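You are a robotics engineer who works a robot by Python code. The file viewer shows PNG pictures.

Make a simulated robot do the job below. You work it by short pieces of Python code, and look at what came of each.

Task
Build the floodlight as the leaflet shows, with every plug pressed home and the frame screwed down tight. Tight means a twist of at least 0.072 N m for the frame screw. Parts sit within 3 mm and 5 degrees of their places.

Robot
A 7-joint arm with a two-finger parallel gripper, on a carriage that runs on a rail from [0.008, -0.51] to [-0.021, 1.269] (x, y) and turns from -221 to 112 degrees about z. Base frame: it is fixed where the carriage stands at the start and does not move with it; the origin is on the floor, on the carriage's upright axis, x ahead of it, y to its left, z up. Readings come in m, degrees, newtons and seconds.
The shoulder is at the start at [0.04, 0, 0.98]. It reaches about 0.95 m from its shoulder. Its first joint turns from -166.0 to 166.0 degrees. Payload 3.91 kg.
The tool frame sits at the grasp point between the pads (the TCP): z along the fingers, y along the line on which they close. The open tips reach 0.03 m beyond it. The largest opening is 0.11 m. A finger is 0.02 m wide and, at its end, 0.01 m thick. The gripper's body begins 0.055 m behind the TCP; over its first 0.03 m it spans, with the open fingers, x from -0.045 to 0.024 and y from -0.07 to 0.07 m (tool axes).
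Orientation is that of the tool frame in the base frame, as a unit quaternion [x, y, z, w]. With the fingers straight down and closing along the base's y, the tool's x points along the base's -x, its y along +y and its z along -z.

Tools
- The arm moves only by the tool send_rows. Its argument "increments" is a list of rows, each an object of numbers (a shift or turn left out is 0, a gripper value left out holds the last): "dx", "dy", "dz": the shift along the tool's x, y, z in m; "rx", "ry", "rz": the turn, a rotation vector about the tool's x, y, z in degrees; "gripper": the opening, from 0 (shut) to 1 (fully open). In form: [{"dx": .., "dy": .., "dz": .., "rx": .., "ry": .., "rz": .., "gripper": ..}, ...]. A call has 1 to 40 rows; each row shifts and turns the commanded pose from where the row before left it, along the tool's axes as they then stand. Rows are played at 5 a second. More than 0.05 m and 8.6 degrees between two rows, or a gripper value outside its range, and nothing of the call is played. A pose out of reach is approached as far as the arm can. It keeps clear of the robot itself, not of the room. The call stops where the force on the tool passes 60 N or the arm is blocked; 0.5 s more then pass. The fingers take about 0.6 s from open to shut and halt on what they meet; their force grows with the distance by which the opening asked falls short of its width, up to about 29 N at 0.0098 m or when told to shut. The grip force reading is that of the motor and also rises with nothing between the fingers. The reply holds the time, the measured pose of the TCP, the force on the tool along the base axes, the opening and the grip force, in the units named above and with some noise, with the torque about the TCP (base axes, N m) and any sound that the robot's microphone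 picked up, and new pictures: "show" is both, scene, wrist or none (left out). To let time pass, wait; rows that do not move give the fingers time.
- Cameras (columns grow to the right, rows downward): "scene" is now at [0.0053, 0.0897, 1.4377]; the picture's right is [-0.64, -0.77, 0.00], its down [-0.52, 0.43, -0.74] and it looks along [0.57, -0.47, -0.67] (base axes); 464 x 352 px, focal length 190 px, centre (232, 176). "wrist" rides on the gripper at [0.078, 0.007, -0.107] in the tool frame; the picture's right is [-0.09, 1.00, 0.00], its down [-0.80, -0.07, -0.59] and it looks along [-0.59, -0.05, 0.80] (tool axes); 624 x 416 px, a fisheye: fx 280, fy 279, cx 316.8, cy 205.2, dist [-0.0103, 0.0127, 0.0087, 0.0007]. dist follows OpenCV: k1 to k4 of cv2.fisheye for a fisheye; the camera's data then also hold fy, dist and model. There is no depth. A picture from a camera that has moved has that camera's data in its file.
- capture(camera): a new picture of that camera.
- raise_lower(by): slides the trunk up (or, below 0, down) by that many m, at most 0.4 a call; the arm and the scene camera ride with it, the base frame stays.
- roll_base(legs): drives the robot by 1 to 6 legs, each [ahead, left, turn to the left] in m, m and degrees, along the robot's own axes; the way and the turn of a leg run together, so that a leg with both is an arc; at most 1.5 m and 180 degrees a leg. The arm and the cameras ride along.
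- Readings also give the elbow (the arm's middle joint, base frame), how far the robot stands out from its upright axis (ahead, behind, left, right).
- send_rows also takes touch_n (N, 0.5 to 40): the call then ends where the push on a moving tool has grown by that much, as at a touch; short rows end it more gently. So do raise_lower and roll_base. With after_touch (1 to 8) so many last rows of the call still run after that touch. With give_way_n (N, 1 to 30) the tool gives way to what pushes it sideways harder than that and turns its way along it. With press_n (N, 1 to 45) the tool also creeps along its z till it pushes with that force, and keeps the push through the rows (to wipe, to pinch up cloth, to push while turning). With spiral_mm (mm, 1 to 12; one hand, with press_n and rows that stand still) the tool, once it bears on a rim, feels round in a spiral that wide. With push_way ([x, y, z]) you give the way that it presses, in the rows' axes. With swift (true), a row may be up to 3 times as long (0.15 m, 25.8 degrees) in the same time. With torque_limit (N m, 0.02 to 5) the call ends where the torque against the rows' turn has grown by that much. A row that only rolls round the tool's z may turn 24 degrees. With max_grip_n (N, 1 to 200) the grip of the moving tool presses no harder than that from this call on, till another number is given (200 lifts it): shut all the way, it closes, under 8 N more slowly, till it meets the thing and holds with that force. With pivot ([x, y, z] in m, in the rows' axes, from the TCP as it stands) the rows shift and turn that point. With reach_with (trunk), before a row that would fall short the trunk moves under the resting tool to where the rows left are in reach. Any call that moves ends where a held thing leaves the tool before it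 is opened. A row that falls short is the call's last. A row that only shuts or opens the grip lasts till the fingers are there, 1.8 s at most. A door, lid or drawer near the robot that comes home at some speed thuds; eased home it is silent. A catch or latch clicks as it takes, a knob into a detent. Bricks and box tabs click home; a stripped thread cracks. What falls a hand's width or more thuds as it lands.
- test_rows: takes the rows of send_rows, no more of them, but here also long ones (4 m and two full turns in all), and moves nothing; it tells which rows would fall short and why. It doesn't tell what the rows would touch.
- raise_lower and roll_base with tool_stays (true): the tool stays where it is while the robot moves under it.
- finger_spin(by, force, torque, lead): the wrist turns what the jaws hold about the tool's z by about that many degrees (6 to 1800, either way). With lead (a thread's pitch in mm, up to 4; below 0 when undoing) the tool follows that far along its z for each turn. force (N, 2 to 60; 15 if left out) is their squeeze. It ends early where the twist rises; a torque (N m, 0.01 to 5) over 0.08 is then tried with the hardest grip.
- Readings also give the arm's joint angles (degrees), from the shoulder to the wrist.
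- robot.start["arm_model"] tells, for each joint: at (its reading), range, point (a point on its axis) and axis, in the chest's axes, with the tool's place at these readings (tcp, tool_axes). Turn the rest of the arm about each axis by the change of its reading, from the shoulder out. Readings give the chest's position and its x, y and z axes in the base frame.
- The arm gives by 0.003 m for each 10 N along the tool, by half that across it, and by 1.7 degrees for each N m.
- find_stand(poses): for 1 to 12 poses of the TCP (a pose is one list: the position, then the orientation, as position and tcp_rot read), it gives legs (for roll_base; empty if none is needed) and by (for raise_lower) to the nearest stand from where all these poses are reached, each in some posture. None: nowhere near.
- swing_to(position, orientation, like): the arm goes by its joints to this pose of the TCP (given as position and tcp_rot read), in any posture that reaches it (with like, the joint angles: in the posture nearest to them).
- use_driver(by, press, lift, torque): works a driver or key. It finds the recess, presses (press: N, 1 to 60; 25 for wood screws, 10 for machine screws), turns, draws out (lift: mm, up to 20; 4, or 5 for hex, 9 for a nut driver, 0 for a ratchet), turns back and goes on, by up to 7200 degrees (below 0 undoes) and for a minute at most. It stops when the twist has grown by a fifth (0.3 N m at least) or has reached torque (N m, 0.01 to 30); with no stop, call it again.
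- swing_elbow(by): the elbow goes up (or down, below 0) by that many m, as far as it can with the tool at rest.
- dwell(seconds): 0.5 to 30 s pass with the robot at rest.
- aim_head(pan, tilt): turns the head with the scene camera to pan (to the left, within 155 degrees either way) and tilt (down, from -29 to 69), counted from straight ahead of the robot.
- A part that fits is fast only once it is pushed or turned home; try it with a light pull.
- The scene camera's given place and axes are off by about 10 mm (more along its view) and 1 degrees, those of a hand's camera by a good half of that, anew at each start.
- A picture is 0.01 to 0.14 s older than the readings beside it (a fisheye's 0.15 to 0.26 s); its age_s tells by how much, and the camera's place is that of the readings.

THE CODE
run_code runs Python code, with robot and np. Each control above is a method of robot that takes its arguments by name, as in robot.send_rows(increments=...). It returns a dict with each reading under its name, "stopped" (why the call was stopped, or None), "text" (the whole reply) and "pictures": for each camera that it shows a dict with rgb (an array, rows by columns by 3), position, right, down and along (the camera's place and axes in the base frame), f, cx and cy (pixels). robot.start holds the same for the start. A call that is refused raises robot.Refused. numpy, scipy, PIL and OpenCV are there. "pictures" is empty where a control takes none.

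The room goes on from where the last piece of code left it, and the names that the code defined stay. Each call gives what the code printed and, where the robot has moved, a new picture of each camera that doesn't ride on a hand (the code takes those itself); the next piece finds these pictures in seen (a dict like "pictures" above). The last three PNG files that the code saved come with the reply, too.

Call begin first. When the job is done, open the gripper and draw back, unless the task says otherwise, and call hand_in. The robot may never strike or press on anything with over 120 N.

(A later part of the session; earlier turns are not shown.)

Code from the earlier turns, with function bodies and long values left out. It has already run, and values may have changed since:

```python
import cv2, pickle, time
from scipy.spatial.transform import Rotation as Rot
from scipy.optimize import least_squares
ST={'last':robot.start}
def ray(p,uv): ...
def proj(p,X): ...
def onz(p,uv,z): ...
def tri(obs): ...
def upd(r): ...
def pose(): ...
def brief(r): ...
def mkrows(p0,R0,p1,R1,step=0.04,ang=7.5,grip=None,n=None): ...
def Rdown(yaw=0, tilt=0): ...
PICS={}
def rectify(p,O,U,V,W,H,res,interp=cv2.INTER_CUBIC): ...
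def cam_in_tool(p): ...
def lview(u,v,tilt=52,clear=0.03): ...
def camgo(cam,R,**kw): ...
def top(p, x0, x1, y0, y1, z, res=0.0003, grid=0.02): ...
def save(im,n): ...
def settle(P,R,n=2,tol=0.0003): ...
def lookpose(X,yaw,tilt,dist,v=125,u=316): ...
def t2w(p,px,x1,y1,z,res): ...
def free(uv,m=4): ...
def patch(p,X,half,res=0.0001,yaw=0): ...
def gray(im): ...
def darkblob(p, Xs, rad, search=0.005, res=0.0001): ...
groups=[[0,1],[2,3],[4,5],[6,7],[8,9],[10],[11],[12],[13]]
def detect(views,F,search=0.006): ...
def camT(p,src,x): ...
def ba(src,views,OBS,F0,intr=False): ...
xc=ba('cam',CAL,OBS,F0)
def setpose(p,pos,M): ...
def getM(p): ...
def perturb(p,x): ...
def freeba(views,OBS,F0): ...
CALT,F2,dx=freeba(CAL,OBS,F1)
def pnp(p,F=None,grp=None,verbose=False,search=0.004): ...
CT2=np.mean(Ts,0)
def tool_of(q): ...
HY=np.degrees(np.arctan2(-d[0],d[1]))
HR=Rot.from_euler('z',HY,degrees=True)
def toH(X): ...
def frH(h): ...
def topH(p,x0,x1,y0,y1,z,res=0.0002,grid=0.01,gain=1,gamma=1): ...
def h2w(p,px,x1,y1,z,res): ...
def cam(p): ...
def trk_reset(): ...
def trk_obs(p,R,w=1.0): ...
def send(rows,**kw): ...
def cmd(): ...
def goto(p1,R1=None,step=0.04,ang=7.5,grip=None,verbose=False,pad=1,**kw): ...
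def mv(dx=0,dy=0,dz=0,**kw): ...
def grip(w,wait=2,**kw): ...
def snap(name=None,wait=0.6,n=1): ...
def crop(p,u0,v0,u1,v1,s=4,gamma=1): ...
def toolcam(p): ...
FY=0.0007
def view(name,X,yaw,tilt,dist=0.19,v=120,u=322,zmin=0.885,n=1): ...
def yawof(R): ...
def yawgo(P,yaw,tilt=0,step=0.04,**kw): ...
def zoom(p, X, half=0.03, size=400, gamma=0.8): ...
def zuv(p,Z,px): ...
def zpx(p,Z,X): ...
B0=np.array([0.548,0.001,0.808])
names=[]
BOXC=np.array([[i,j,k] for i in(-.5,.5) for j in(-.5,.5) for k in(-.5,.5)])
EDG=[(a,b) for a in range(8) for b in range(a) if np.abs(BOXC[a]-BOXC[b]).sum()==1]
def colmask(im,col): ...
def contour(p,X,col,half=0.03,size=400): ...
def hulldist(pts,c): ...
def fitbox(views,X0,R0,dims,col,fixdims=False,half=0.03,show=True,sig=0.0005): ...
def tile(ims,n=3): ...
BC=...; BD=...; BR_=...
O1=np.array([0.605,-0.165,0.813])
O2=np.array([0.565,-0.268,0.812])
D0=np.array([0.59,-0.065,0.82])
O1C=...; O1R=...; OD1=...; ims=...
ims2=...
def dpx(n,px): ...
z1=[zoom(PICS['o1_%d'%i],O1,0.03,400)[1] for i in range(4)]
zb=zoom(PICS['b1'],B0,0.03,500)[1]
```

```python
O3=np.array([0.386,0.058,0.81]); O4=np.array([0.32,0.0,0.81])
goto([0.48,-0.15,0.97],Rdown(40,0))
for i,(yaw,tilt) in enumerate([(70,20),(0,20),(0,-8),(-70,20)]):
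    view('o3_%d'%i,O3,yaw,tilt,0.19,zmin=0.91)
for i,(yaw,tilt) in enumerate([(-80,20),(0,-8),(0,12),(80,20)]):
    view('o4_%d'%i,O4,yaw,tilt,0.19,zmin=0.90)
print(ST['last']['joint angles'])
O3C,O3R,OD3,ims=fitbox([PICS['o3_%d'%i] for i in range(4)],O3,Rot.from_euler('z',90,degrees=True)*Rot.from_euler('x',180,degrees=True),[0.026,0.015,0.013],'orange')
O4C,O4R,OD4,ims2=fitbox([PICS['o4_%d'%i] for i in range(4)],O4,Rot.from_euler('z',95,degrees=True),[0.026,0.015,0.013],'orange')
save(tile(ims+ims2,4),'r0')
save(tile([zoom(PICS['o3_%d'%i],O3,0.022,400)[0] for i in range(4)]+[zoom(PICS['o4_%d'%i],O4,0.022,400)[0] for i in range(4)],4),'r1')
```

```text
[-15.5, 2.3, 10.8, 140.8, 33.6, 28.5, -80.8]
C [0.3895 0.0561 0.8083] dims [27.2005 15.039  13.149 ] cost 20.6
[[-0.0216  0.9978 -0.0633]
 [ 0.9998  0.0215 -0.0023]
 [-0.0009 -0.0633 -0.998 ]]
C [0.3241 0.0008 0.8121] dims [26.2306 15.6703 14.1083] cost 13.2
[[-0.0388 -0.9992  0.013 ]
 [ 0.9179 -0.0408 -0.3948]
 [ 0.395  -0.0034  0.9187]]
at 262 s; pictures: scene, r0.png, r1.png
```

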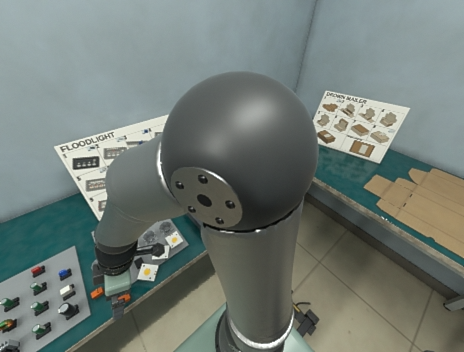

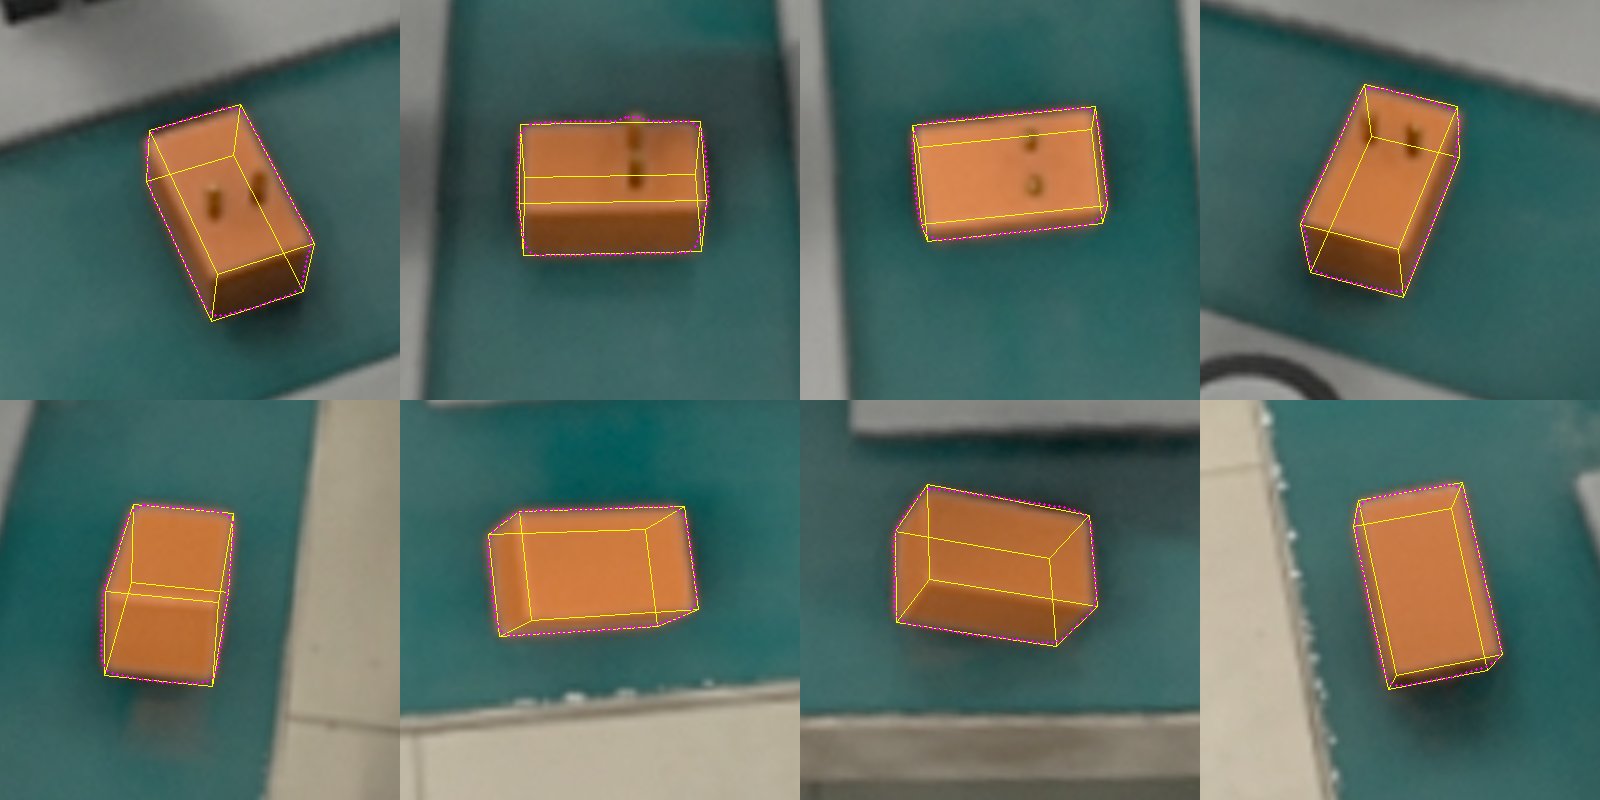

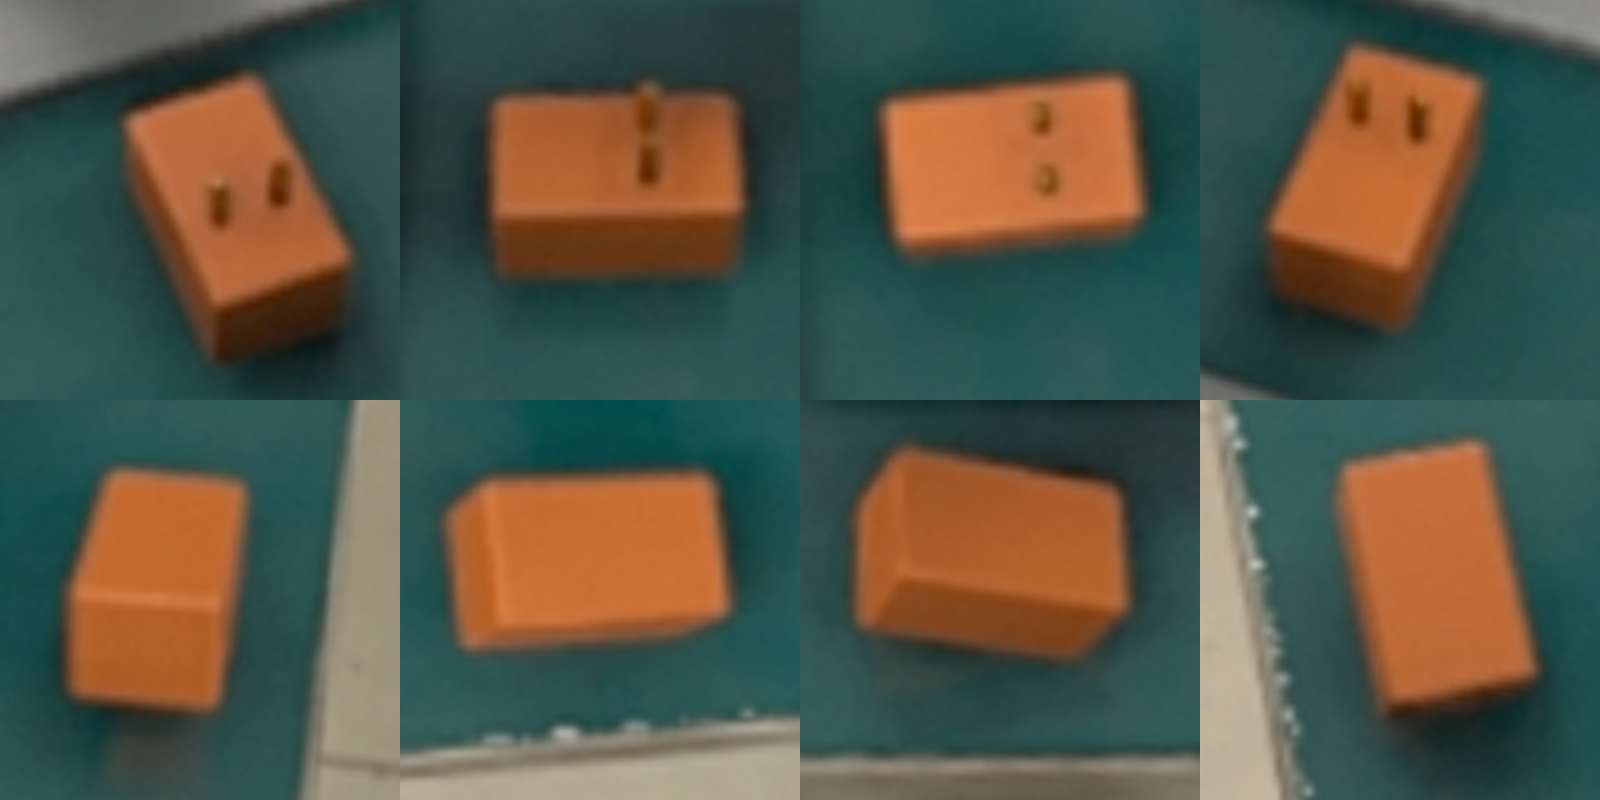

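```python
z3=[zoom(PICS['o3_%d'%i],O3,0.022,400)[1] for i in range(4)]
def t3z(pts): return tri([(PICS['o3_%d'%i],zuv(PICS['o3_%d'%i],z3[i],px)) for i,px in pts])[0]
pa=t3z([(0,(220,222)),(1,(249,180)),(2,(245,187)),(3,(218,137))]); pb=t3z([(0,(277,203)),(1,(247,126)),(2,(241,125)),(3,(159,121))])
print(pa,pb,O3R.inv().apply(pa-O3C)*1000,O3R.inv().apply(pb-O3C)*1000)
goto([0.45,-0.15,0.97],Rdown(0,0))
goto([0.565,-0.40,0.93],Rdown(0,0),grip=0.02)
goto([0.565,-0.40,0.842],verbose=True)
def touch(d,step=0.0005,f=2.0,**kw):
    d=np.array(d,float); n=int(np.ceil(np.linalg.norm(d)/step)); p0,R0=cmd()
    r=send(mkrows(p0,R0,p0+d,R0,n=n),touch_n=f,**kw); return r
r=touch([0,0,-0.016]); print(r['text'])
r=upd(robot.dwell(seconds=1)); brief(r)
p=snap('touch0'); print(p['tool'][0])
```

```text
[0.3862 0.0525 0.814 ] [0.393  0.0526 0.814 ] [-3.5395 -3.7944 -5.4618] [-3.608   3.0127 -5.9592]
t 267.6 pos [0.5644, -0.4018, 0.845] q [0.002, 1.0, -0.001, -0.001] F [-0.2, -0.1, -0.1] M [0.0, -0.01, -0.01] w 0.0012 gf 0.1 stop: None
  >> joints allow a turn about the tool's z of: [230.0, -200.0]
time: 273.8
position: [0.5639, -0.4012, 0.8292]
tcp_rot: [0.001, 1.0, -0.001, 0.0]
ft_force: [-0.1, 0.3, 0.9]
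moment: [0.02, 0.01, 0.02]
grip_width: 0.0012
finger_force: 0.2
joint angles: [14.8, 38.6, -8.1, 95.1, 6.8, 46.8, -24.4]
elbow: [0.3023, -0.2822, 1.2526]
joints allow a turn about the tool's z of: [230.0, -190.0]
trunk travel left (down, up): [-0.426, 0.164]
robot x, y, heading: [0.0022, -0.2156, 1.1]
stands out: [0.615, 0.209, 1.699, 0.503]
chest position: [0.0048, -0.2178, 0.98]
chest axes: [[0.9997, 0.0227, 0.0], [-0.0227, 0.9997, 0.0], [0.0, 0.0, 1.0]]
head pan, tilt: [-39.6, 42.3]
stopped in row 28: the force on the tool changed by as much as was asked; the commanded pose now lies on the row's line, as far along as the tool got
t 274.8 pos [0.5641, -0.4017, 0.8303] q [0.001, 1.0, -0.001, 0.0] F [0.5, 1.6, 0.4] M [0.01, 0.01, 0.01] w 0.0012 gf 0.1 stop: None
  >> mean force: [0.0, -0.08, 0.39]
[ 0.5646 -0.4017  0.8298]
at 275 s; pictures: scene
```

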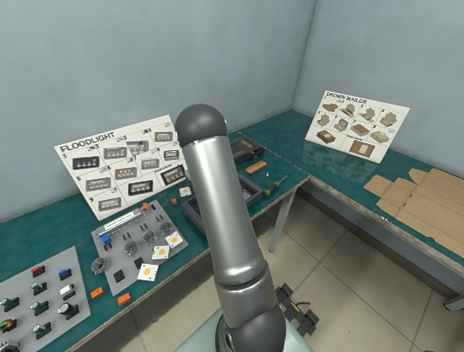

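```python
def rd(t=1.0):
    r=upd(robot.dwell(seconds=t))
    return np.array(r['position']),np.array(r['mean force']),np.array(r['moment'])
for i in range(4):
    send([{'dz':0.0008},{}]); P,F,M=rd(0.6); p=snap(wait=0); print(cmd()[0],P,tool_of(camT(p['raw'],'cam',xc))[0],F,M)
for i in range(5):
    send([{'dz':-0.0008},{}]); P,F,M=rd(0.6); p=snap(wait=0); print(cmd()[0],P,tool_of(camT(p['raw'],'cam',xc))[0],F,M)
mv(dz=0.08)
```

```text
[ 0.5646 -0.4017  0.8293] [ 0.5641 -0.4018  0.8303] [ 0.5652 -0.4019  0.8296] [-0.22  0.37  2.62] [ 0.02 -0.02  0.  ]
[ 0.5646 -0.4017  0.8285] [ 0.5641 -0.4018  0.8303] [ 0.5652 -0.4019  0.8296] [-0.59 -0.13  4.71] [ 0.02  0.03 -0.02]
[ 0.5646 -0.4017  0.8277] [ 0.5641 -0.4018  0.8303] [ 0.5652 -0.4019  0.8296] [-0.35 -0.09  4.49] [ 0.03 -0.02  0.  ]
[ 0.5646 -0.4017  0.8269] [ 0.5641 -0.4017  0.8303] [ 0.5652 -0.4019  0.8296] [-2.27 -0.76  7.28] [0.04 0.05 0.01]
[ 0.5646 -0.4017  0.8277] [ 0.5642 -0.4016  0.8303] [ 0.5652 -0.4018  0.8295] [-1.68 -1.22  4.42] [-0.04  0.01  0.03]
[ 0.5645 -0.4017  0.8288] [ 0.5642 -0.4016  0.8303] [ 0.5652 -0.4017  0.8296] [-1.67 -1.23  3.07] [-0.05  0.01 -0.04]
[ 0.565  -0.4011  0.8299] [ 0.5664 -0.3995  0.8305] [ 0.5663 -0.4004  0.8307] [-0.57  0.27 -0.23] [-0.01  0.01  0.03]
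[ 0.5653 -0.4009  0.8307] [ 0.5664 -0.3996  0.8306] [ 0.5662 -0.4005  0.8307] [ 0.61  0.48 -0.04] [0.   0.03 0.  ]
[ 0.5652 -0.4006  0.8317] [ 0.5645 -0.3994  0.8325] [ 0.5652 -0.3998  0.8322] [-0.23  0.08  0.51] [ 0.02 -0.02 -0.03]
at 287 s; pictures: scene
```

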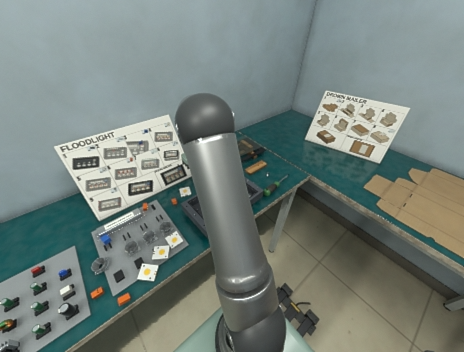

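```python
TIP=0.0293
def Rfrom(y,z):
    z=np.array(z,float);z/=np.linalg.norm(z); y=np.array(y,float);y-=z*(y@z);y/=np.linalg.norm(y)
    return Rot.from_matrix(np.stack([np.cross(y,z),y,z],1))
def tcp_for(G,R): return np.array(G)-R.apply([0,FY,TIP])
def tipof(P,R): return P+R.apply([0,FY,TIP])
def drawbox(im,p,Z,C,R,d,col=(255,255,0)):
    q=zpx(p,Z,C+R.apply(BOXC*np.array(d)))
    for a,b in EDG: cv2.line(im,tuple(q[a].round().astype(int)),tuple(q[b].round().astype(int)),col,1)
def showfingers(p,G,R,w,half=0.04,size=700,X=None):
    im,Z=zoom(p,G if X is None else X,half,size); im=im.copy()
    for s in(-1,1): drawbox(im,p,Z,G+R.apply([0,s*(w/2+0.0045),-0.001]),R,[0.02,0.009,0.002],(0,255,255))
    return im,Z
M=O1R.as_matrix(); Rg=Rfrom(-M[:,0],M[:,1]); print(yawof(Rg))
G=O1C+Rg.apply([0,0,0.003])
goto([0.58,-0.22,0.93],Rdown(60,0)); grip(0.034)
goto(tcp_for(G,Rg)-Rg.apply([0,0,0.035]),Rg,verbose=True)
p=snap('pre'); im,Z=showfingers(p,G,Rg,0.034); drawbox(im,p,Z,O1C,O1R,OD1); save(im,'r0')
```

```text
67.14704384792924
t 291.2 pos [0.609, -0.1739, 0.8753] q [-0.547, 0.83, 0.081, 0.07] F [0.5, 0.5, 1.0] M [-0.01, 0.0, 0.0] w 0.0339 gf 0.1 stop: None
  >> joints allow a turn about the tool's z of: [280.0, -150.0]
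at 292 s; pictures: scene, r0.png
```

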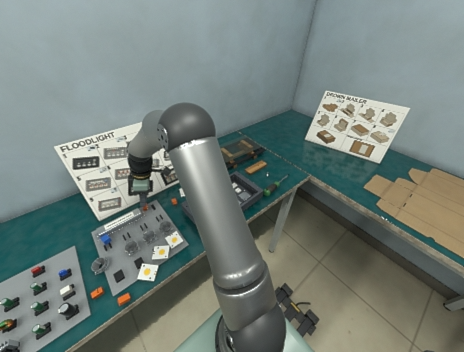

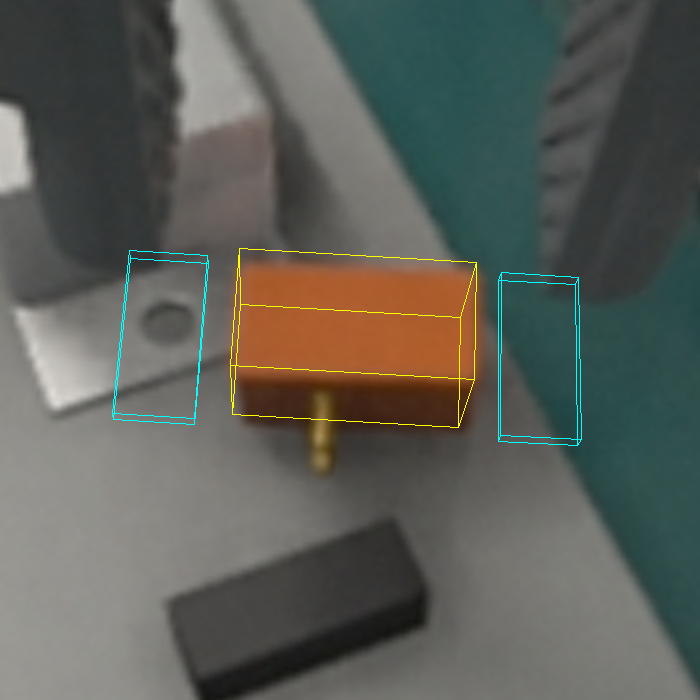

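```python
def guard(P,R=None,step=0.003,f=4.0,**kw):
    p0,R0=cmd(); R=R0 if R is None else R
    r=send(mkrows(p0,R0,np.array(P),R,step,2.0),touch_n=f,**kw)
    if r['stopped']: print('TOUCH:',r['stopped'],r['position'],r['ft_force'])
    return r
r=guard(tcp_for(G+[0.0005,0,0],Rg))
if not r['stopped']:
    r=grip(0.0,wait=4,max_grip_n=15); brief(r)
    goto(cmd()[0]-Rg.apply([0,0,0.04]),step=0.01,verbose=True)
    p=snap('post'); P,R=p['tool']; im,Z=zoom(p,tipof(P,R),0.04,700); save(im,'r0')
```

```text
t 296.2 pos [0.6112, -0.1709, 0.8391] q [-0.547, 0.83, 0.081, 0.071] F [0.0, 0.4, 0.6] M [0.0, -0.02, 0.02] w 0.0262 gf 13.8 stop: None
  >> mean force: [0.02, 0.05, 0.11]
  >> joints allow a turn about the tool's z of: [280.0, -150.0]
t 297.4 pos [0.6093, -0.1791, 0.8793] q [-0.547, 0.83, 0.081, 0.071] F [-0.2, 0.3, 0.7] M [-0.04, -0.01, 0.02] w 0.0262 gf 13.3 stop: None
  >> joints allow a turn about the tool's z of: [280.0, -150.0]
at 298 s; pictures: scene, r0.png
```

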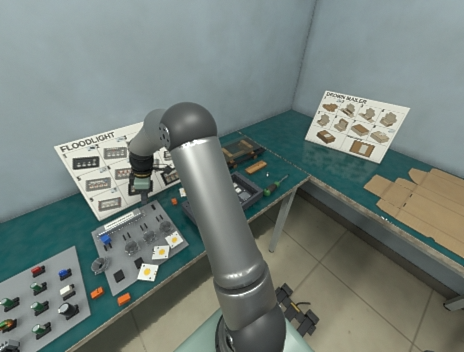

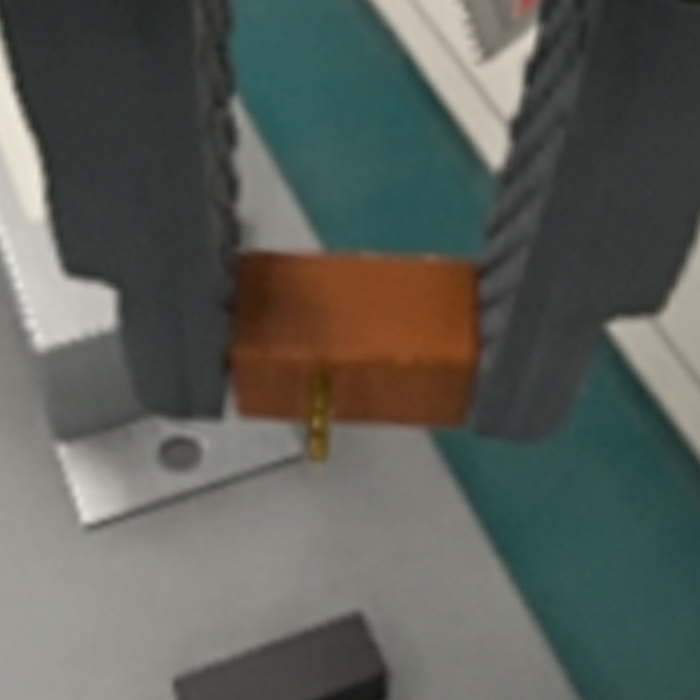

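```python
R=Rdown(91,0); G=np.array([0.551,-0.159,0.803+0.0045])
goto(tcp_for(G+[0,0,0.03],R),R)
guard(tcp_for(G+[0,0,0.005],R))
r=touch([0,0,-0.009],f=1.5); brief(r)
r=grip(0.034,wait=2); mv(dz=0.05,step=0.015)
p=snap('post'); im,Z=zoom(p,G,0.05,700); save(im,'r0')
```

```text
t 302.4 pos [0.5514, -0.1584, 0.8395] q [0.713, -0.701, -0.002, -0.003] F [0.4, -0.5, 0.1] M [0.01, -0.02, -0.02] w 0.0262 gf 13.6 stop: stopped in row 3: the force on the tool changed by as much as was asked; the commanded pose now lies on the row's line, as far along as the tool got
  >> joints allow a turn about the tool's z of: [300.0, -140.0]
  >> stopped in row 3: the force on the tool changed by as much as was asked; the commanded pose now lies on the row's line, as far along as the tool got
at 305 s; pictures: scene, r0.png
```

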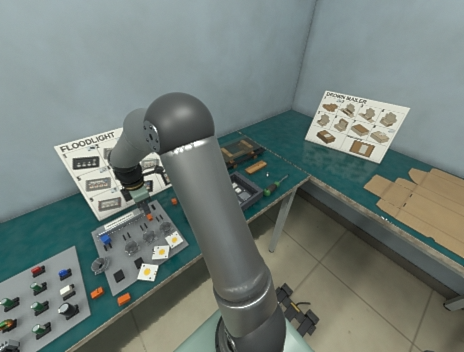

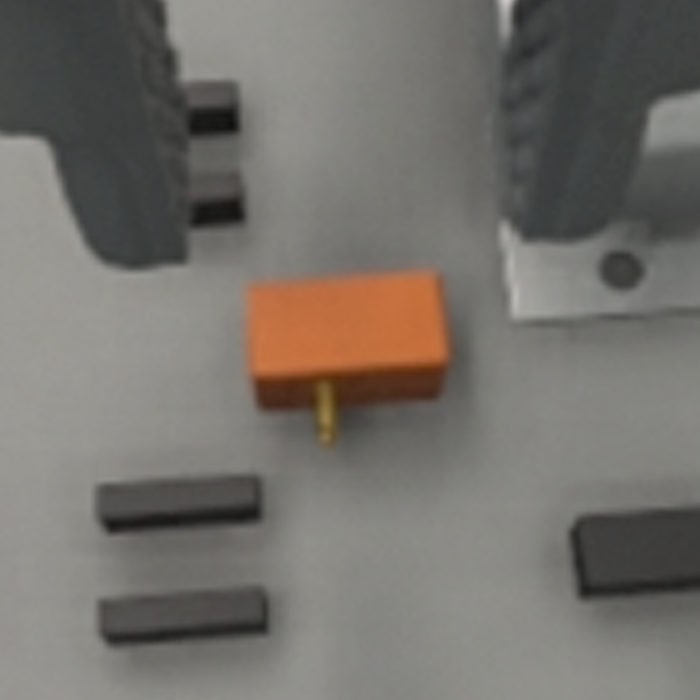

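```python
Rg=Rdown(91.0,0); G=np.array([0.5911,-0.0659,0.803+0.013])
grip(0.044,max_grip_n=200)
goto(tcp_for(G+[0,0,0.04],Rg),Rg)
p=snap('pre'); 
def ztop(p,X,half=0.01,res=0.00005,gamma=0.8,cross=True):
    im=patch(p,X,half,res); im=(255*(im/255.)**gamma).astype(np.uint8); n=im.shape[0]//2
    if cross: cv2.drawMarker(im,(n,n),(255,0,0),cv2.MARKER_CROSS,16,1)
    return im
print(darkblob(p,[[0.5924,-0.1475,0.806]],0.003,0.004))
im,Z=showfingers(p,G,Rg,0.044,0.05); save(im,'r0')
r=guard(tcp_for(G,Rg))
if not r['stopped']:
    r=grip(0.0,wait=3); brief(r)
    p=snap('d_in0'); print(darkblob(p,[[0.5924,-0.1475,0.806]],0.003,0.004), p['tool'][0])
    mv(dz=0.02,step=0.005); mv(dz=0.07,step=0.02); print(rd(1.0))
    p=snap('d_in1'); save(crop(p,100,0,540,260,3),'r1')
```

```text
(array([[ 0.5912, -0.1464,  0.806 ]]), np.float32(0.6318625))
t 312.5 pos [0.5923, -0.0643, 0.8447] q [0.713, -0.702, -0.001, 0.001] F [-0.5, 1.0, 0.6] M [0.22, -0.03, 0.02] w 0.0335 gf 28.8 stop: None
  >> mean force: [0.03, -0.11, 0.27]
  >> joints allow a turn about the tool's z of: [290.0, -140.0]
(array([[ 0.592 , -0.1462,  0.806 ]]), np.float32(0.58342963)) [ 0.5919 -0.0647  0.8453]
(array([ 0.5931, -0.0665,  0.9345]), array([ 0.05,  0.05, -2.35]), array([-0.01, -0.02,  0.02]))
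at 317 s; pictures: scene, r0.png, r1.png
```

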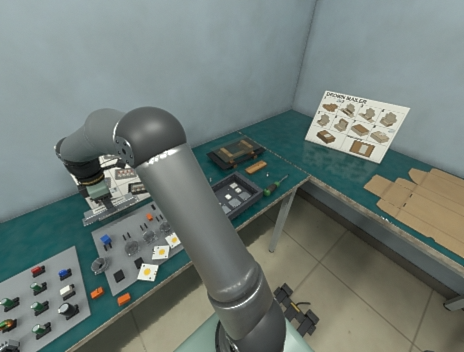

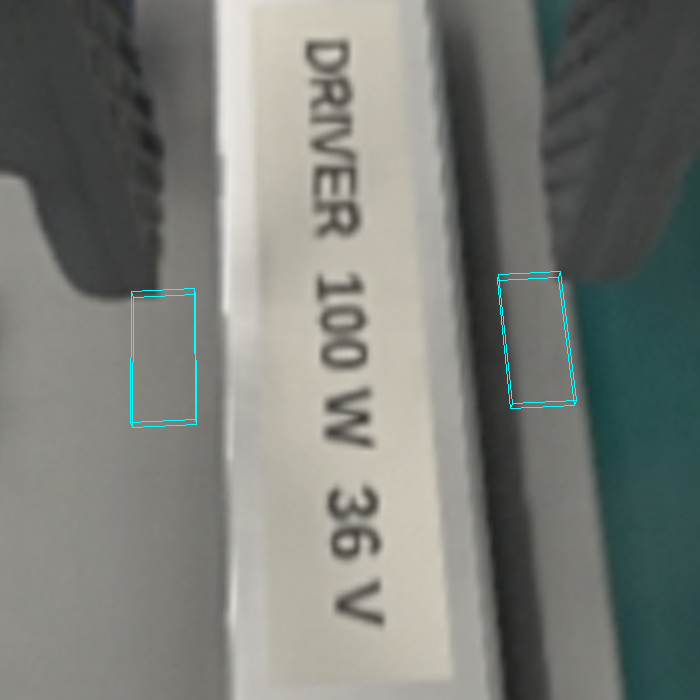

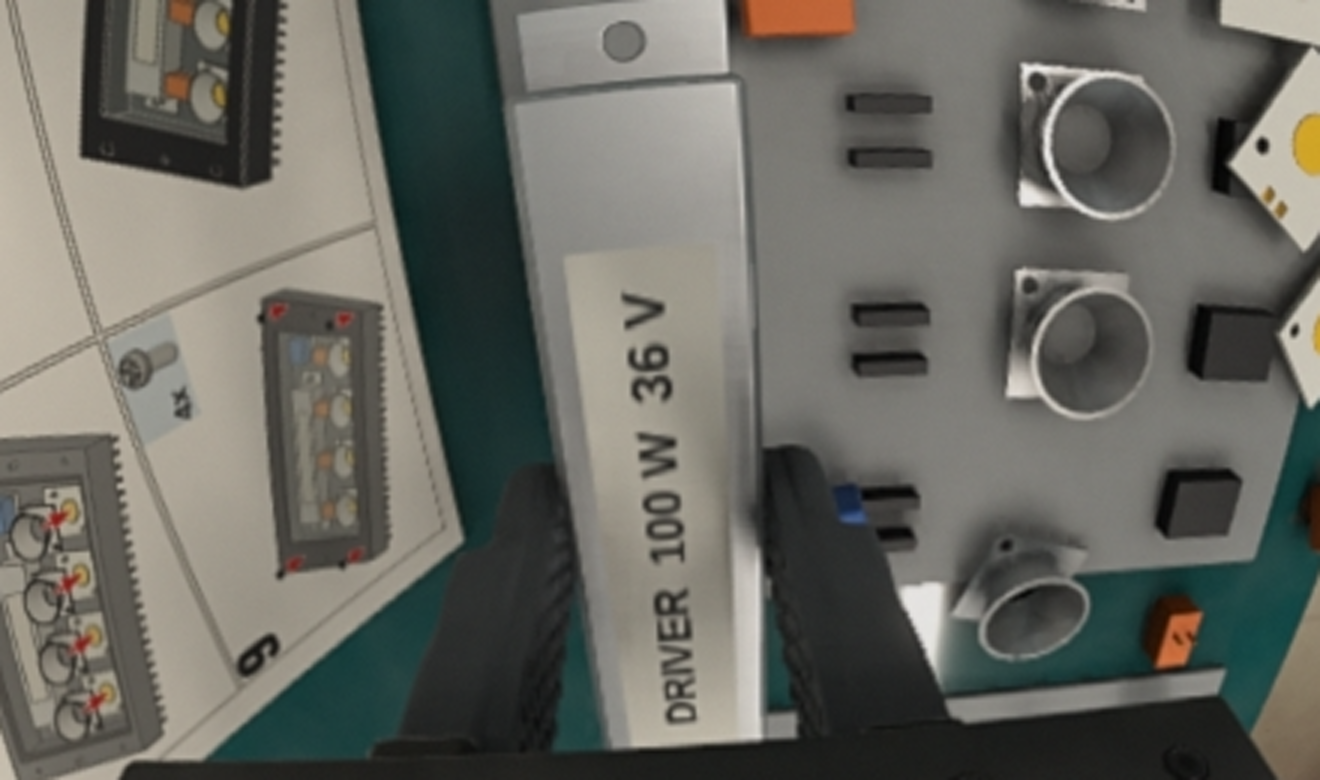

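```python
def ontool(p,uv,z):
    tc=toolcam(p); d=ray(tc,uv)[0]; return CT2+d*(z-CT2[2])/d[2]
def toolview(p):
    # the picture with the tool frame as the world (z flipped views handled by rectify)
    return toolcam(p)
def locH(p,skip=(),search=0.004,verbose=True,only=None):
    ob=[]
    for gi,g in enumerate(groups):
        if gi in skip or (only is not None and gi not in only): continue
        uv=proj(p,F2[g])
        if not all(5<u<619 and 5<v<235 and np.hypot(u-317,v-205)<300 for u,v in uv): continue
        Y,sc=darkblob(p,F2[g],0.0013 if g[0]<10 else 0.0025,search)
        if sc>(0.3 if g[0]<10 else 0.45): ob.append((gi,g,proj(p,Y),(Y-F2[g]).mean(0)))
    if not ob: print('locH: nothing'); return p
    D=np.array([o[3] for o in ob]); cnt=[(np.linalg.norm(D-d,axis=1)<0.0009).sum()-np.linalg.norm(d)*100 for d in D]; d0=D[np.argmax(cnt)]
    ob=[o for o in ob if np.linalg.norm(o[3]-d0)<0.0014]
    def res(x):
        c=perturb(p,x); return np.r_[np.concatenate([((proj(c,F2[g])-uv)/0.12).ravel() for _,g,uv,_ in ob]),x[:2]/0.003,x[2]/0.0006,x[3:5]/np.radians(0.1),x[5]/np.radians(0.3)]
    s=least_squares(res,np.zeros(6),x_scale=0.001,loss='soft_l1',f_scale=2)
    if verbose: print('locH',[o[0] for o in ob],'rms px %.2f'%(np.sqrt((s.fun[:-6]**2).mean())*0.12),(s.x[:3]*1000).round(2),np.degrees(s.x[3:]).round(2))
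    q=perturb(p,s.x); q['tool']=tool_of(q); return q
p=PICS['d_in1']; zt=TIP+0.010
tc=toolcam(p); Y,sc=darkblob(tc,[ontool(p,(308,13.7),zt)],0.003,0.002); print(Y,sc)
DH=Y[0].copy()
for uv in [(516,14),(526,92),(729,72)]: print(ontool(p,np.array(uv)/3+[100,0],zt))
for uv in [(515,99),(738,80),(609,745),(766,740)]: print(ontool(p,np.array(uv)/3+[100,0],TIP-0.012))
def RH(yaw=0,tilt=0): return Rdown(HY+yaw,tilt)
R=RH(90); PEG=frH([0.035,-0.0577,0.8277+0.003])
Pt=PEG-R.apply(DH)
goto([0.55,-0.15,0.95],R); goto([Pt[0],Pt[1],0.95],R); goto(Pt+[0,0,0.042],R,step=0.02)
p=snap('h'); q=locH(p); P,Rq=q['tool']; print(toH(P+Rq.apply(DH))*1000,toH(P+Rq.apply([DH[0]-0.1634,FY,DH[2]]))*1000)
save(crop(p,100,0,540,260,3),'r1')
```

```text
[[0.0811 0.0015 0.0393]] 0.18230125
[ 0.0886 -0.0155  0.0393]
[ 0.0749 -0.0156  0.0393]
[0.0749 0.0174 0.0393]
[ 0.0739 -0.0141  0.0173]
[0.0734 0.0166 0.0173]
[-0.0484 -0.0156  0.0173]
[-0.0501  0.0168  0.0173]
locH [1, 2] rms px 0.04 [ 1.24 -1.43  0.19] [ 0.   -0.   -0.04]
[ 38.3945 -60.0512 874.4722] [ 39.5576 103.3468 874.4502]
at 322 s; pictures: scene, r1.png
```

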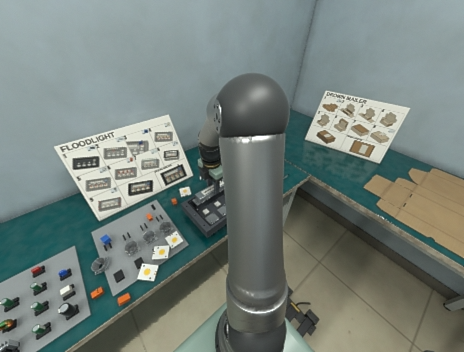

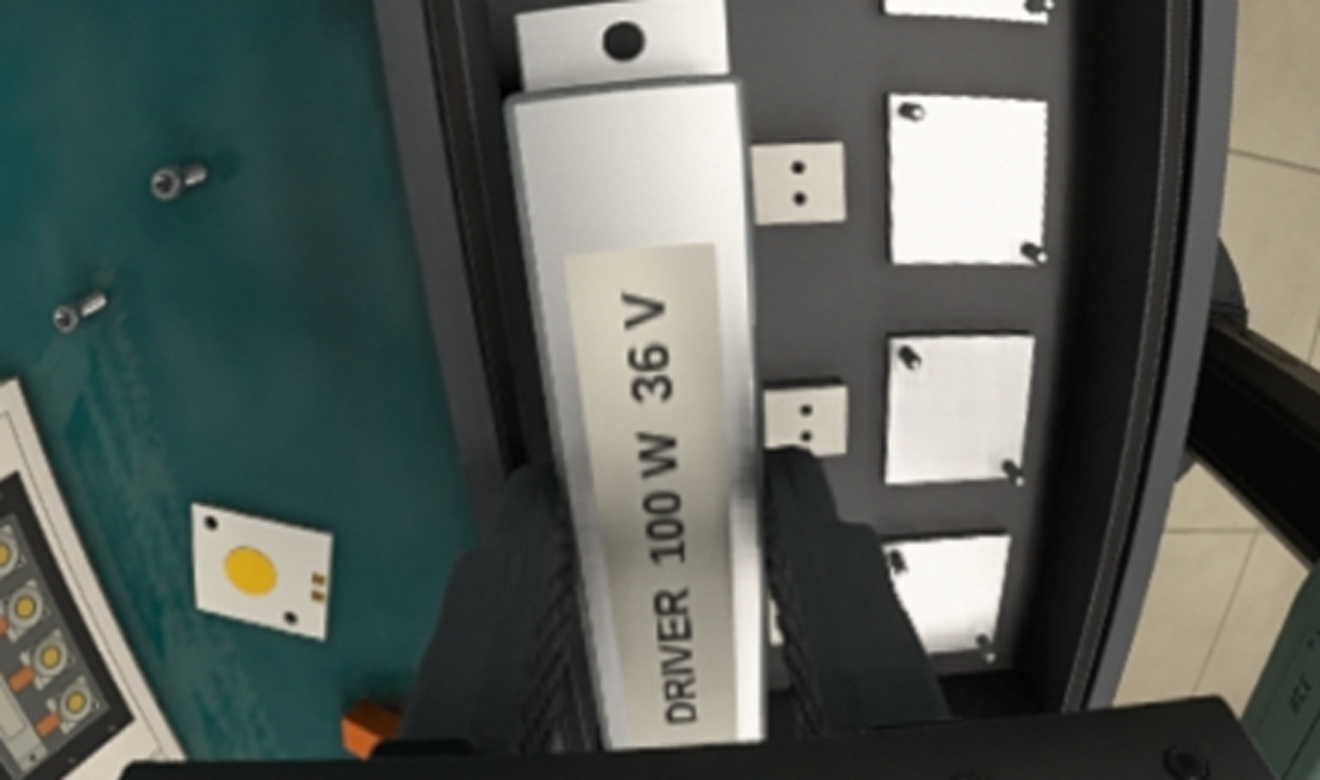

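```python
def align(pts_tool,targets,dz,tol=0.0005,n=5,skip=(),only=None,yawtol=0.25,wait=0.6):
    # brings tool points over their targets (housing-true coordinates), dz above them
    pts_tool=np.atleast_2d(pts_tool); targets=np.atleast_2d(targets)
    for i in range(n+1):
        p=snap('h',wait=wait); q=locH(p,skip=skip,only=only); P,R=q['tool']; W=P+R.apply(pts_tool)
        e=(targets+[0,0,dz]-W).mean(0); a=0
        if len(W)>1:
            u=W[1]-W[0]; v=targets[1]-targets[0]; a=np.degrees(np.arctan2(u[0]*v[1]-u[1]*v[0],u[:2]@v[:2]))
        print('  err mm',(HR.inv().apply(e)*1000).round(2),'yaw',round(a,2))
        if (np.linalg.norm(e[:2])<tol and abs(e[2])<0.0015 and abs(a)<yawtol) or i==n: break
        Pc,Rc=cmd(); Rz=Rot.from_euler('z',a if abs(a)>=yawtol*0.6 else 0,degrees=True); c=Rc.apply(pts_tool.mean(0))
        g=1.0 if np.linalg.norm(e)>0.0015 else 0.8
        goto(Pc+g*e+c-Rz.apply(c),Rz*Rc,step=0.004)
    return q,e
DP=np.array([DH,[DH[0]-0.1634,0.0004,DH[2]]]); DT=frH([[0.035,-0.0577,0.8307],[0.035,0.1057,0.8307]])
q,e=align(DP,DT,0.040,tol=0.001)
r=guard(cmd()[0]-[0,0,0.026])
q,e=align(DP,DT,0.014)
save(crop(q,100,0,540,260,3,0.7),'r1')
```

```text
locH [1, 2] rms px 0.04 [ 1.24 -1.47  0.25] [ 0.01 -0.   -0.09]
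  err mm [-4.18  2.39 -3.82] yaw 0.56
locH [1, 2] rms px 0.07 [ 0.79 -1.78  1.06] [0.04 0.01 0.21]
  err mm [1.48 0.02 0.35] yaw -0.54
locH [1, 2] rms px 0.06 [ 0.46 -1.4   0.26] [0.02 0.   0.18]
  err mm [ 0.78 -0.71  0.2 ] yaw -0.04
locH [1, 2] rms px 0.06 [ 0.44 -1.41  0.64] [0.03 0.01 0.18]
  err mm [-0.02  0.05 -0.19] yaw -0.05
locH [0] rms px 0.09 [-0.85  0.12  0.11] [ 0.01  0.   -0.07]
  err mm [ 2.5  -1.01  1.24] yaw 0.16
locH [2] rms px 0.02 [ 0.11 -1.32  0.02] [-0.   -0.   -0.03]
  err mm [-0.19  1.3  -0.81] yaw 0.04
locH [2] rms px 0.01 [ 0.52 -1.31  0.02] [-0. -0. -0.]
  err mm [-1.31  0.25 -0.05] yaw 0.04
locH [2] rms px 0.03 [ 0.01 -1.28  0.07] [-0.  0. -0.]
  err mm [ 0.02  0.39 -0.48] yaw 0.01
at 332 s; pictures: scene, r1.png
```

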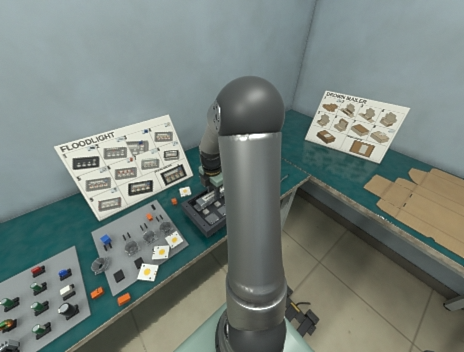

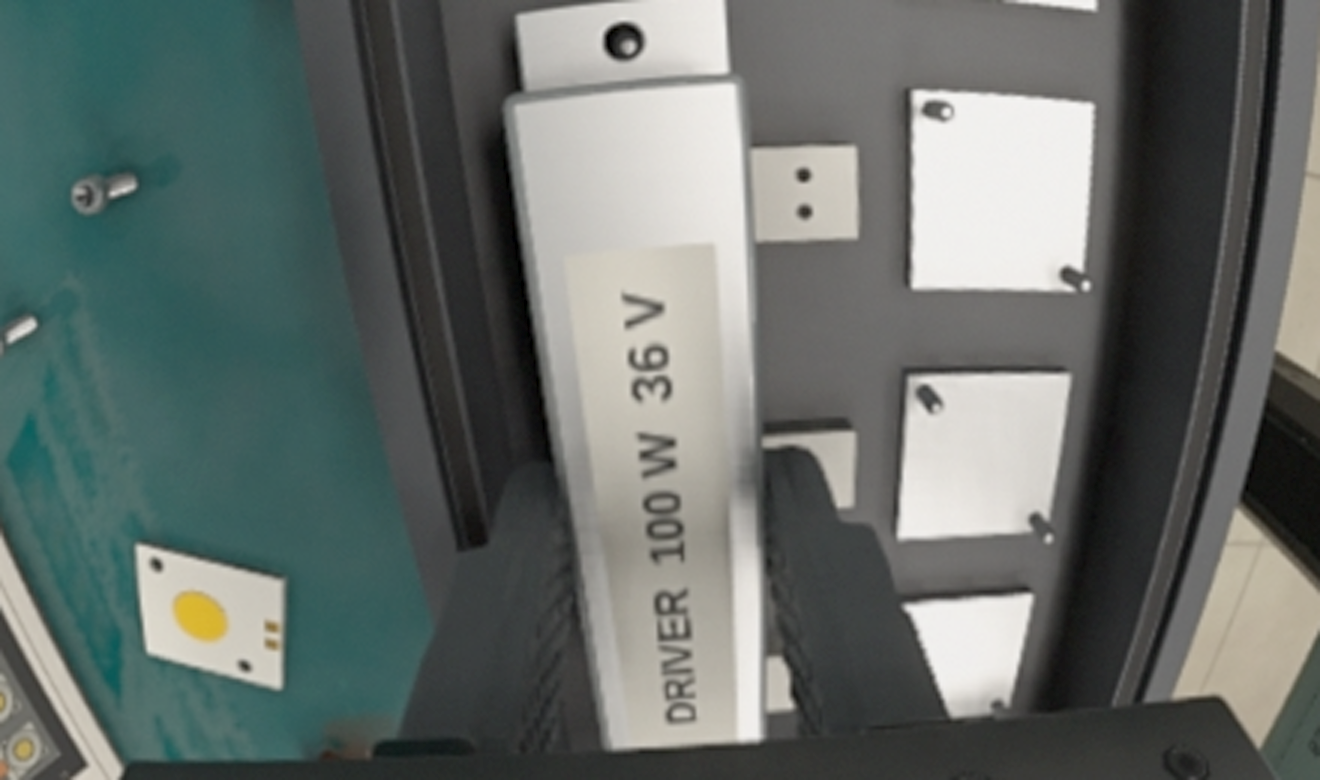

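```python
r=touch([0,0,-0.018],step=0.0007,f=5.0); brief(r); print(rd(1.0))
p=snap('h'); q=locH(p,only=[2]); P,R=q['tool']; print(toH(P+R.apply(DP))*1000)
save(crop(q,100,0,540,260,3,0.7),'r1')
```

```text
t 337.4 pos [0.4608, -0.4005, 0.8683] q [0.729, -0.685, 0.0, 0.0] F [0.9, -0.5, -2.6] M [0.01, 0.0, 0.01] w 0.0335 gf 28.7 stop: stopped in row 24: the force on the tool changed by as much as was asked; the commanded pose now lies on the row's line, as far along as the tool got
  >> joints allow a turn about the tool's z of: [340.0, -110.0]
  >> stopped in row 24: the force on the tool changed by as much as was asked; the commanded pose now lies on the row's line, as far along as the tool got
(array([ 0.4608, -0.4005,  0.8683]), array([ 0.24,  0.16, -2.13]), array([ 0.  , -0.02,  0.  ]))
locH [2] rms px 0.05 [ 0.28 -1.22  0.14] [-0.    0.   -0.04]
[[ 35.0107 -57.0781 829.1154]
 [ 35.212  106.3256 828.922 ]]
at 339 s; pictures: scene, r1.png
```

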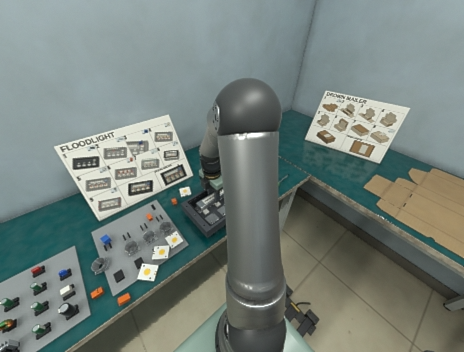

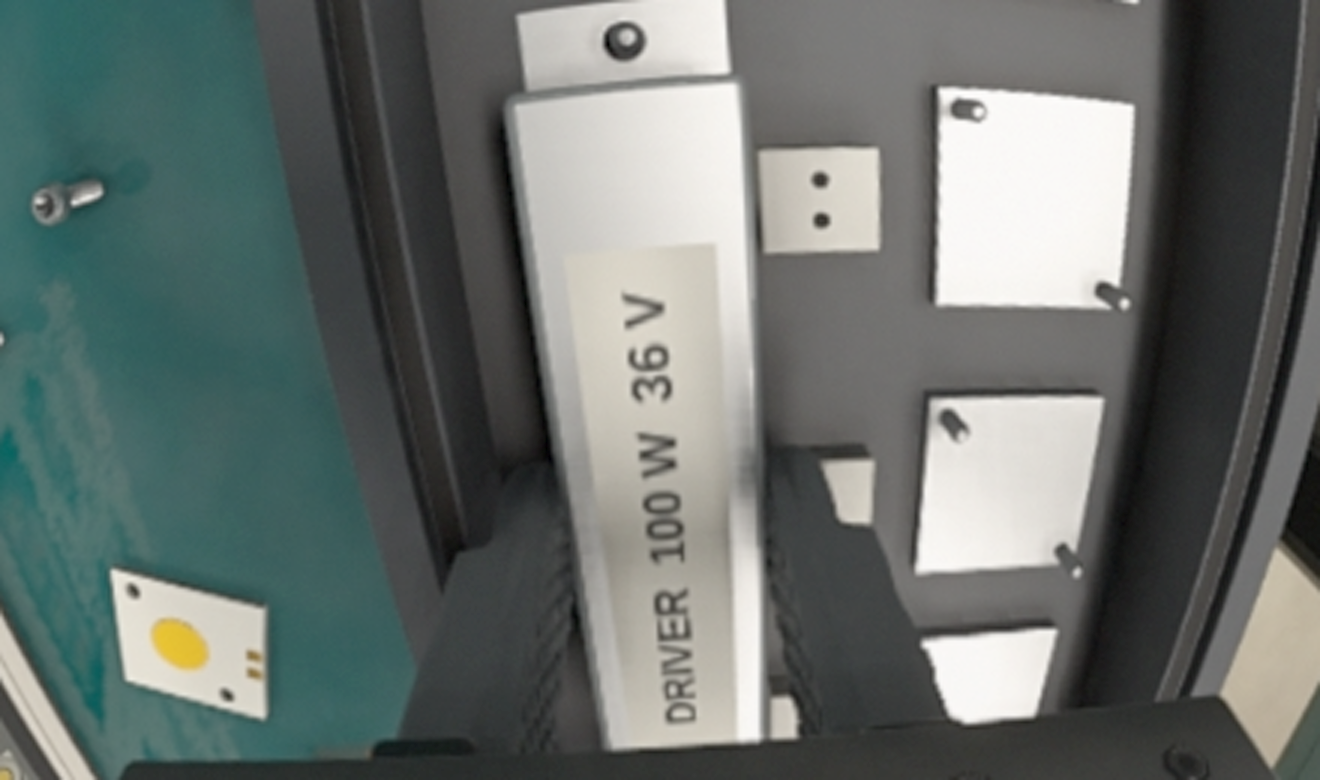

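```python
send([{'dz':0.001},{'dz':0.001},{}]); print(rd(0.6))
grip(0.040); mv(dz=0.01,step=0.003); mv(dz=0.05,step=0.015)
grip(0.11,wait=0)
p=view('h1',frH([0.02,0.06,0.83]),HY,-12,0.2,zmin=0.925); q=locH(p)
save(topH(q,-0.075,0.075,-0.13,0.13,0.83,0.0002,gamma=0.7),'r0')
```

```text
(array([ 0.4608, -0.4005,  0.8681]), array([-0.47,  0.13,  2.49]), array([-0.22,  0.06, -0.1 ]))
locH [0, 1, 2, 3, 4, 5, 6, 8] rms px 0.11 [-0.03 -2.06  0.  ] [ 0.09 -0.08  0.05]
at 349 s; pictures: scene, r0.png
```

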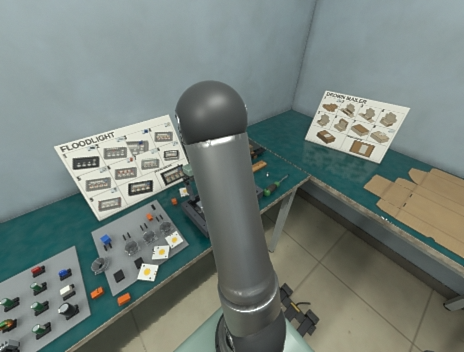

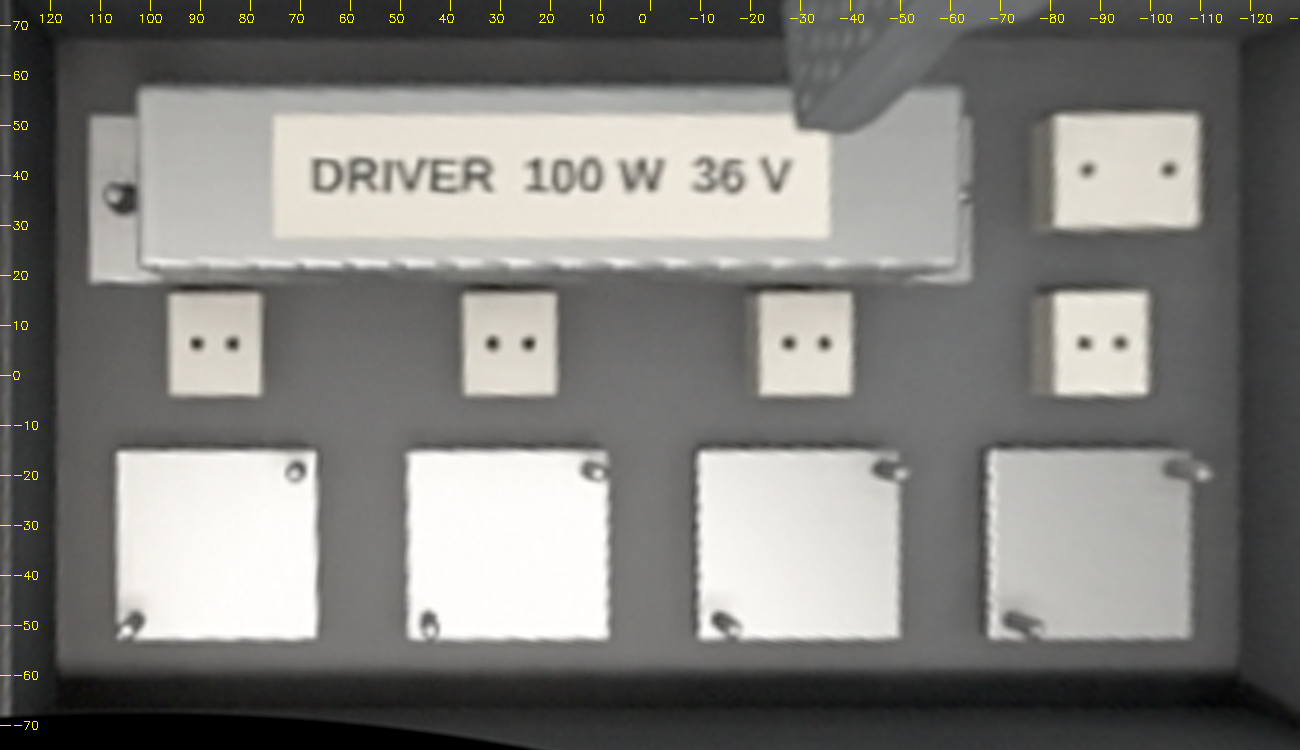

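```python
def refit1(p,C,R,d,col,half=0.03,zsig=0.0003):
    im,Z,c=contour(p,C,col,half)
    def res(x): return np.r_[hulldist(zpx(p,Z,C+x[:3]+(Rot.from_rotvec(x[3:6]*50)*R).apply(BOXC*(d+x[6]))),c)*Z[3]/0.0006,x[:2]/0.004,x[2]/zsig,x[3:5]*50/np.radians(1.5),x[5]*50/np.radians(3),x[6]/0.0005]
    s=least_squares(res,np.zeros(7),x_scale=0.001,loss='soft_l1')
    C2=C+s.x[:3];R2=Rot.from_rotvec(s.x[3:6]*50)*R
    im=(255*(im/255.)**0.7).astype(np.uint8); drawbox(im,p,Z,C2,R2,d+s.x[6])
    for u in c: cv2.circle(im,(int(u[0]),int(u[1])),1,(255,0,255),-1)
    print('refit shift',(s.x[:3]*1000).round(2),'rot',np.degrees(s.x[3:6]*50).round(1),'grow',round(s.x[6]*1000,2),'cost',round(s.cost,1))
    return C2,R2,im
M=BR_.as_matrix(); Rg=Rfrom(M[:,0],-M[:,2]); print(yawof(Rg))
G=BC+Rg.apply([0,0,0.0055])
goto([0.50,-0.25,0.95],Rdown(-10,0)); goto([0.54,-0.02,0.92],Rdown(-70,0)); grip(0.036)
goto(tcp_for(G,Rg)-Rg.apply([0,0,0.03]),Rg,verbose=True)
p=snap('pre'); C2,R2,im2=refit1(p,BC,BR_,BD,'blue')
im,Z=showfingers(p,G,Rg,0.036,size=400); save(np.hstack([im,im2]),'r0')
```

```text
-75.44765284570623
t 354.4 pos [0.5509, -0.0075, 0.8771] q [0.613, 0.785, -0.027, -0.08] F [-0.6, -0.1, -0.4] M [0.02, 0.01, 0.02] w 0.0359 gf 0.0 stop: None
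  >> joints allow a turn about the tool's z of: [110.0, -310.0]
refit shift [ 0.22 -0.27  0.02] rot [-3.4 -1.6  0.2] grow 0.19 cost 12.1
at 355 s; pictures: scene, r0.png
```

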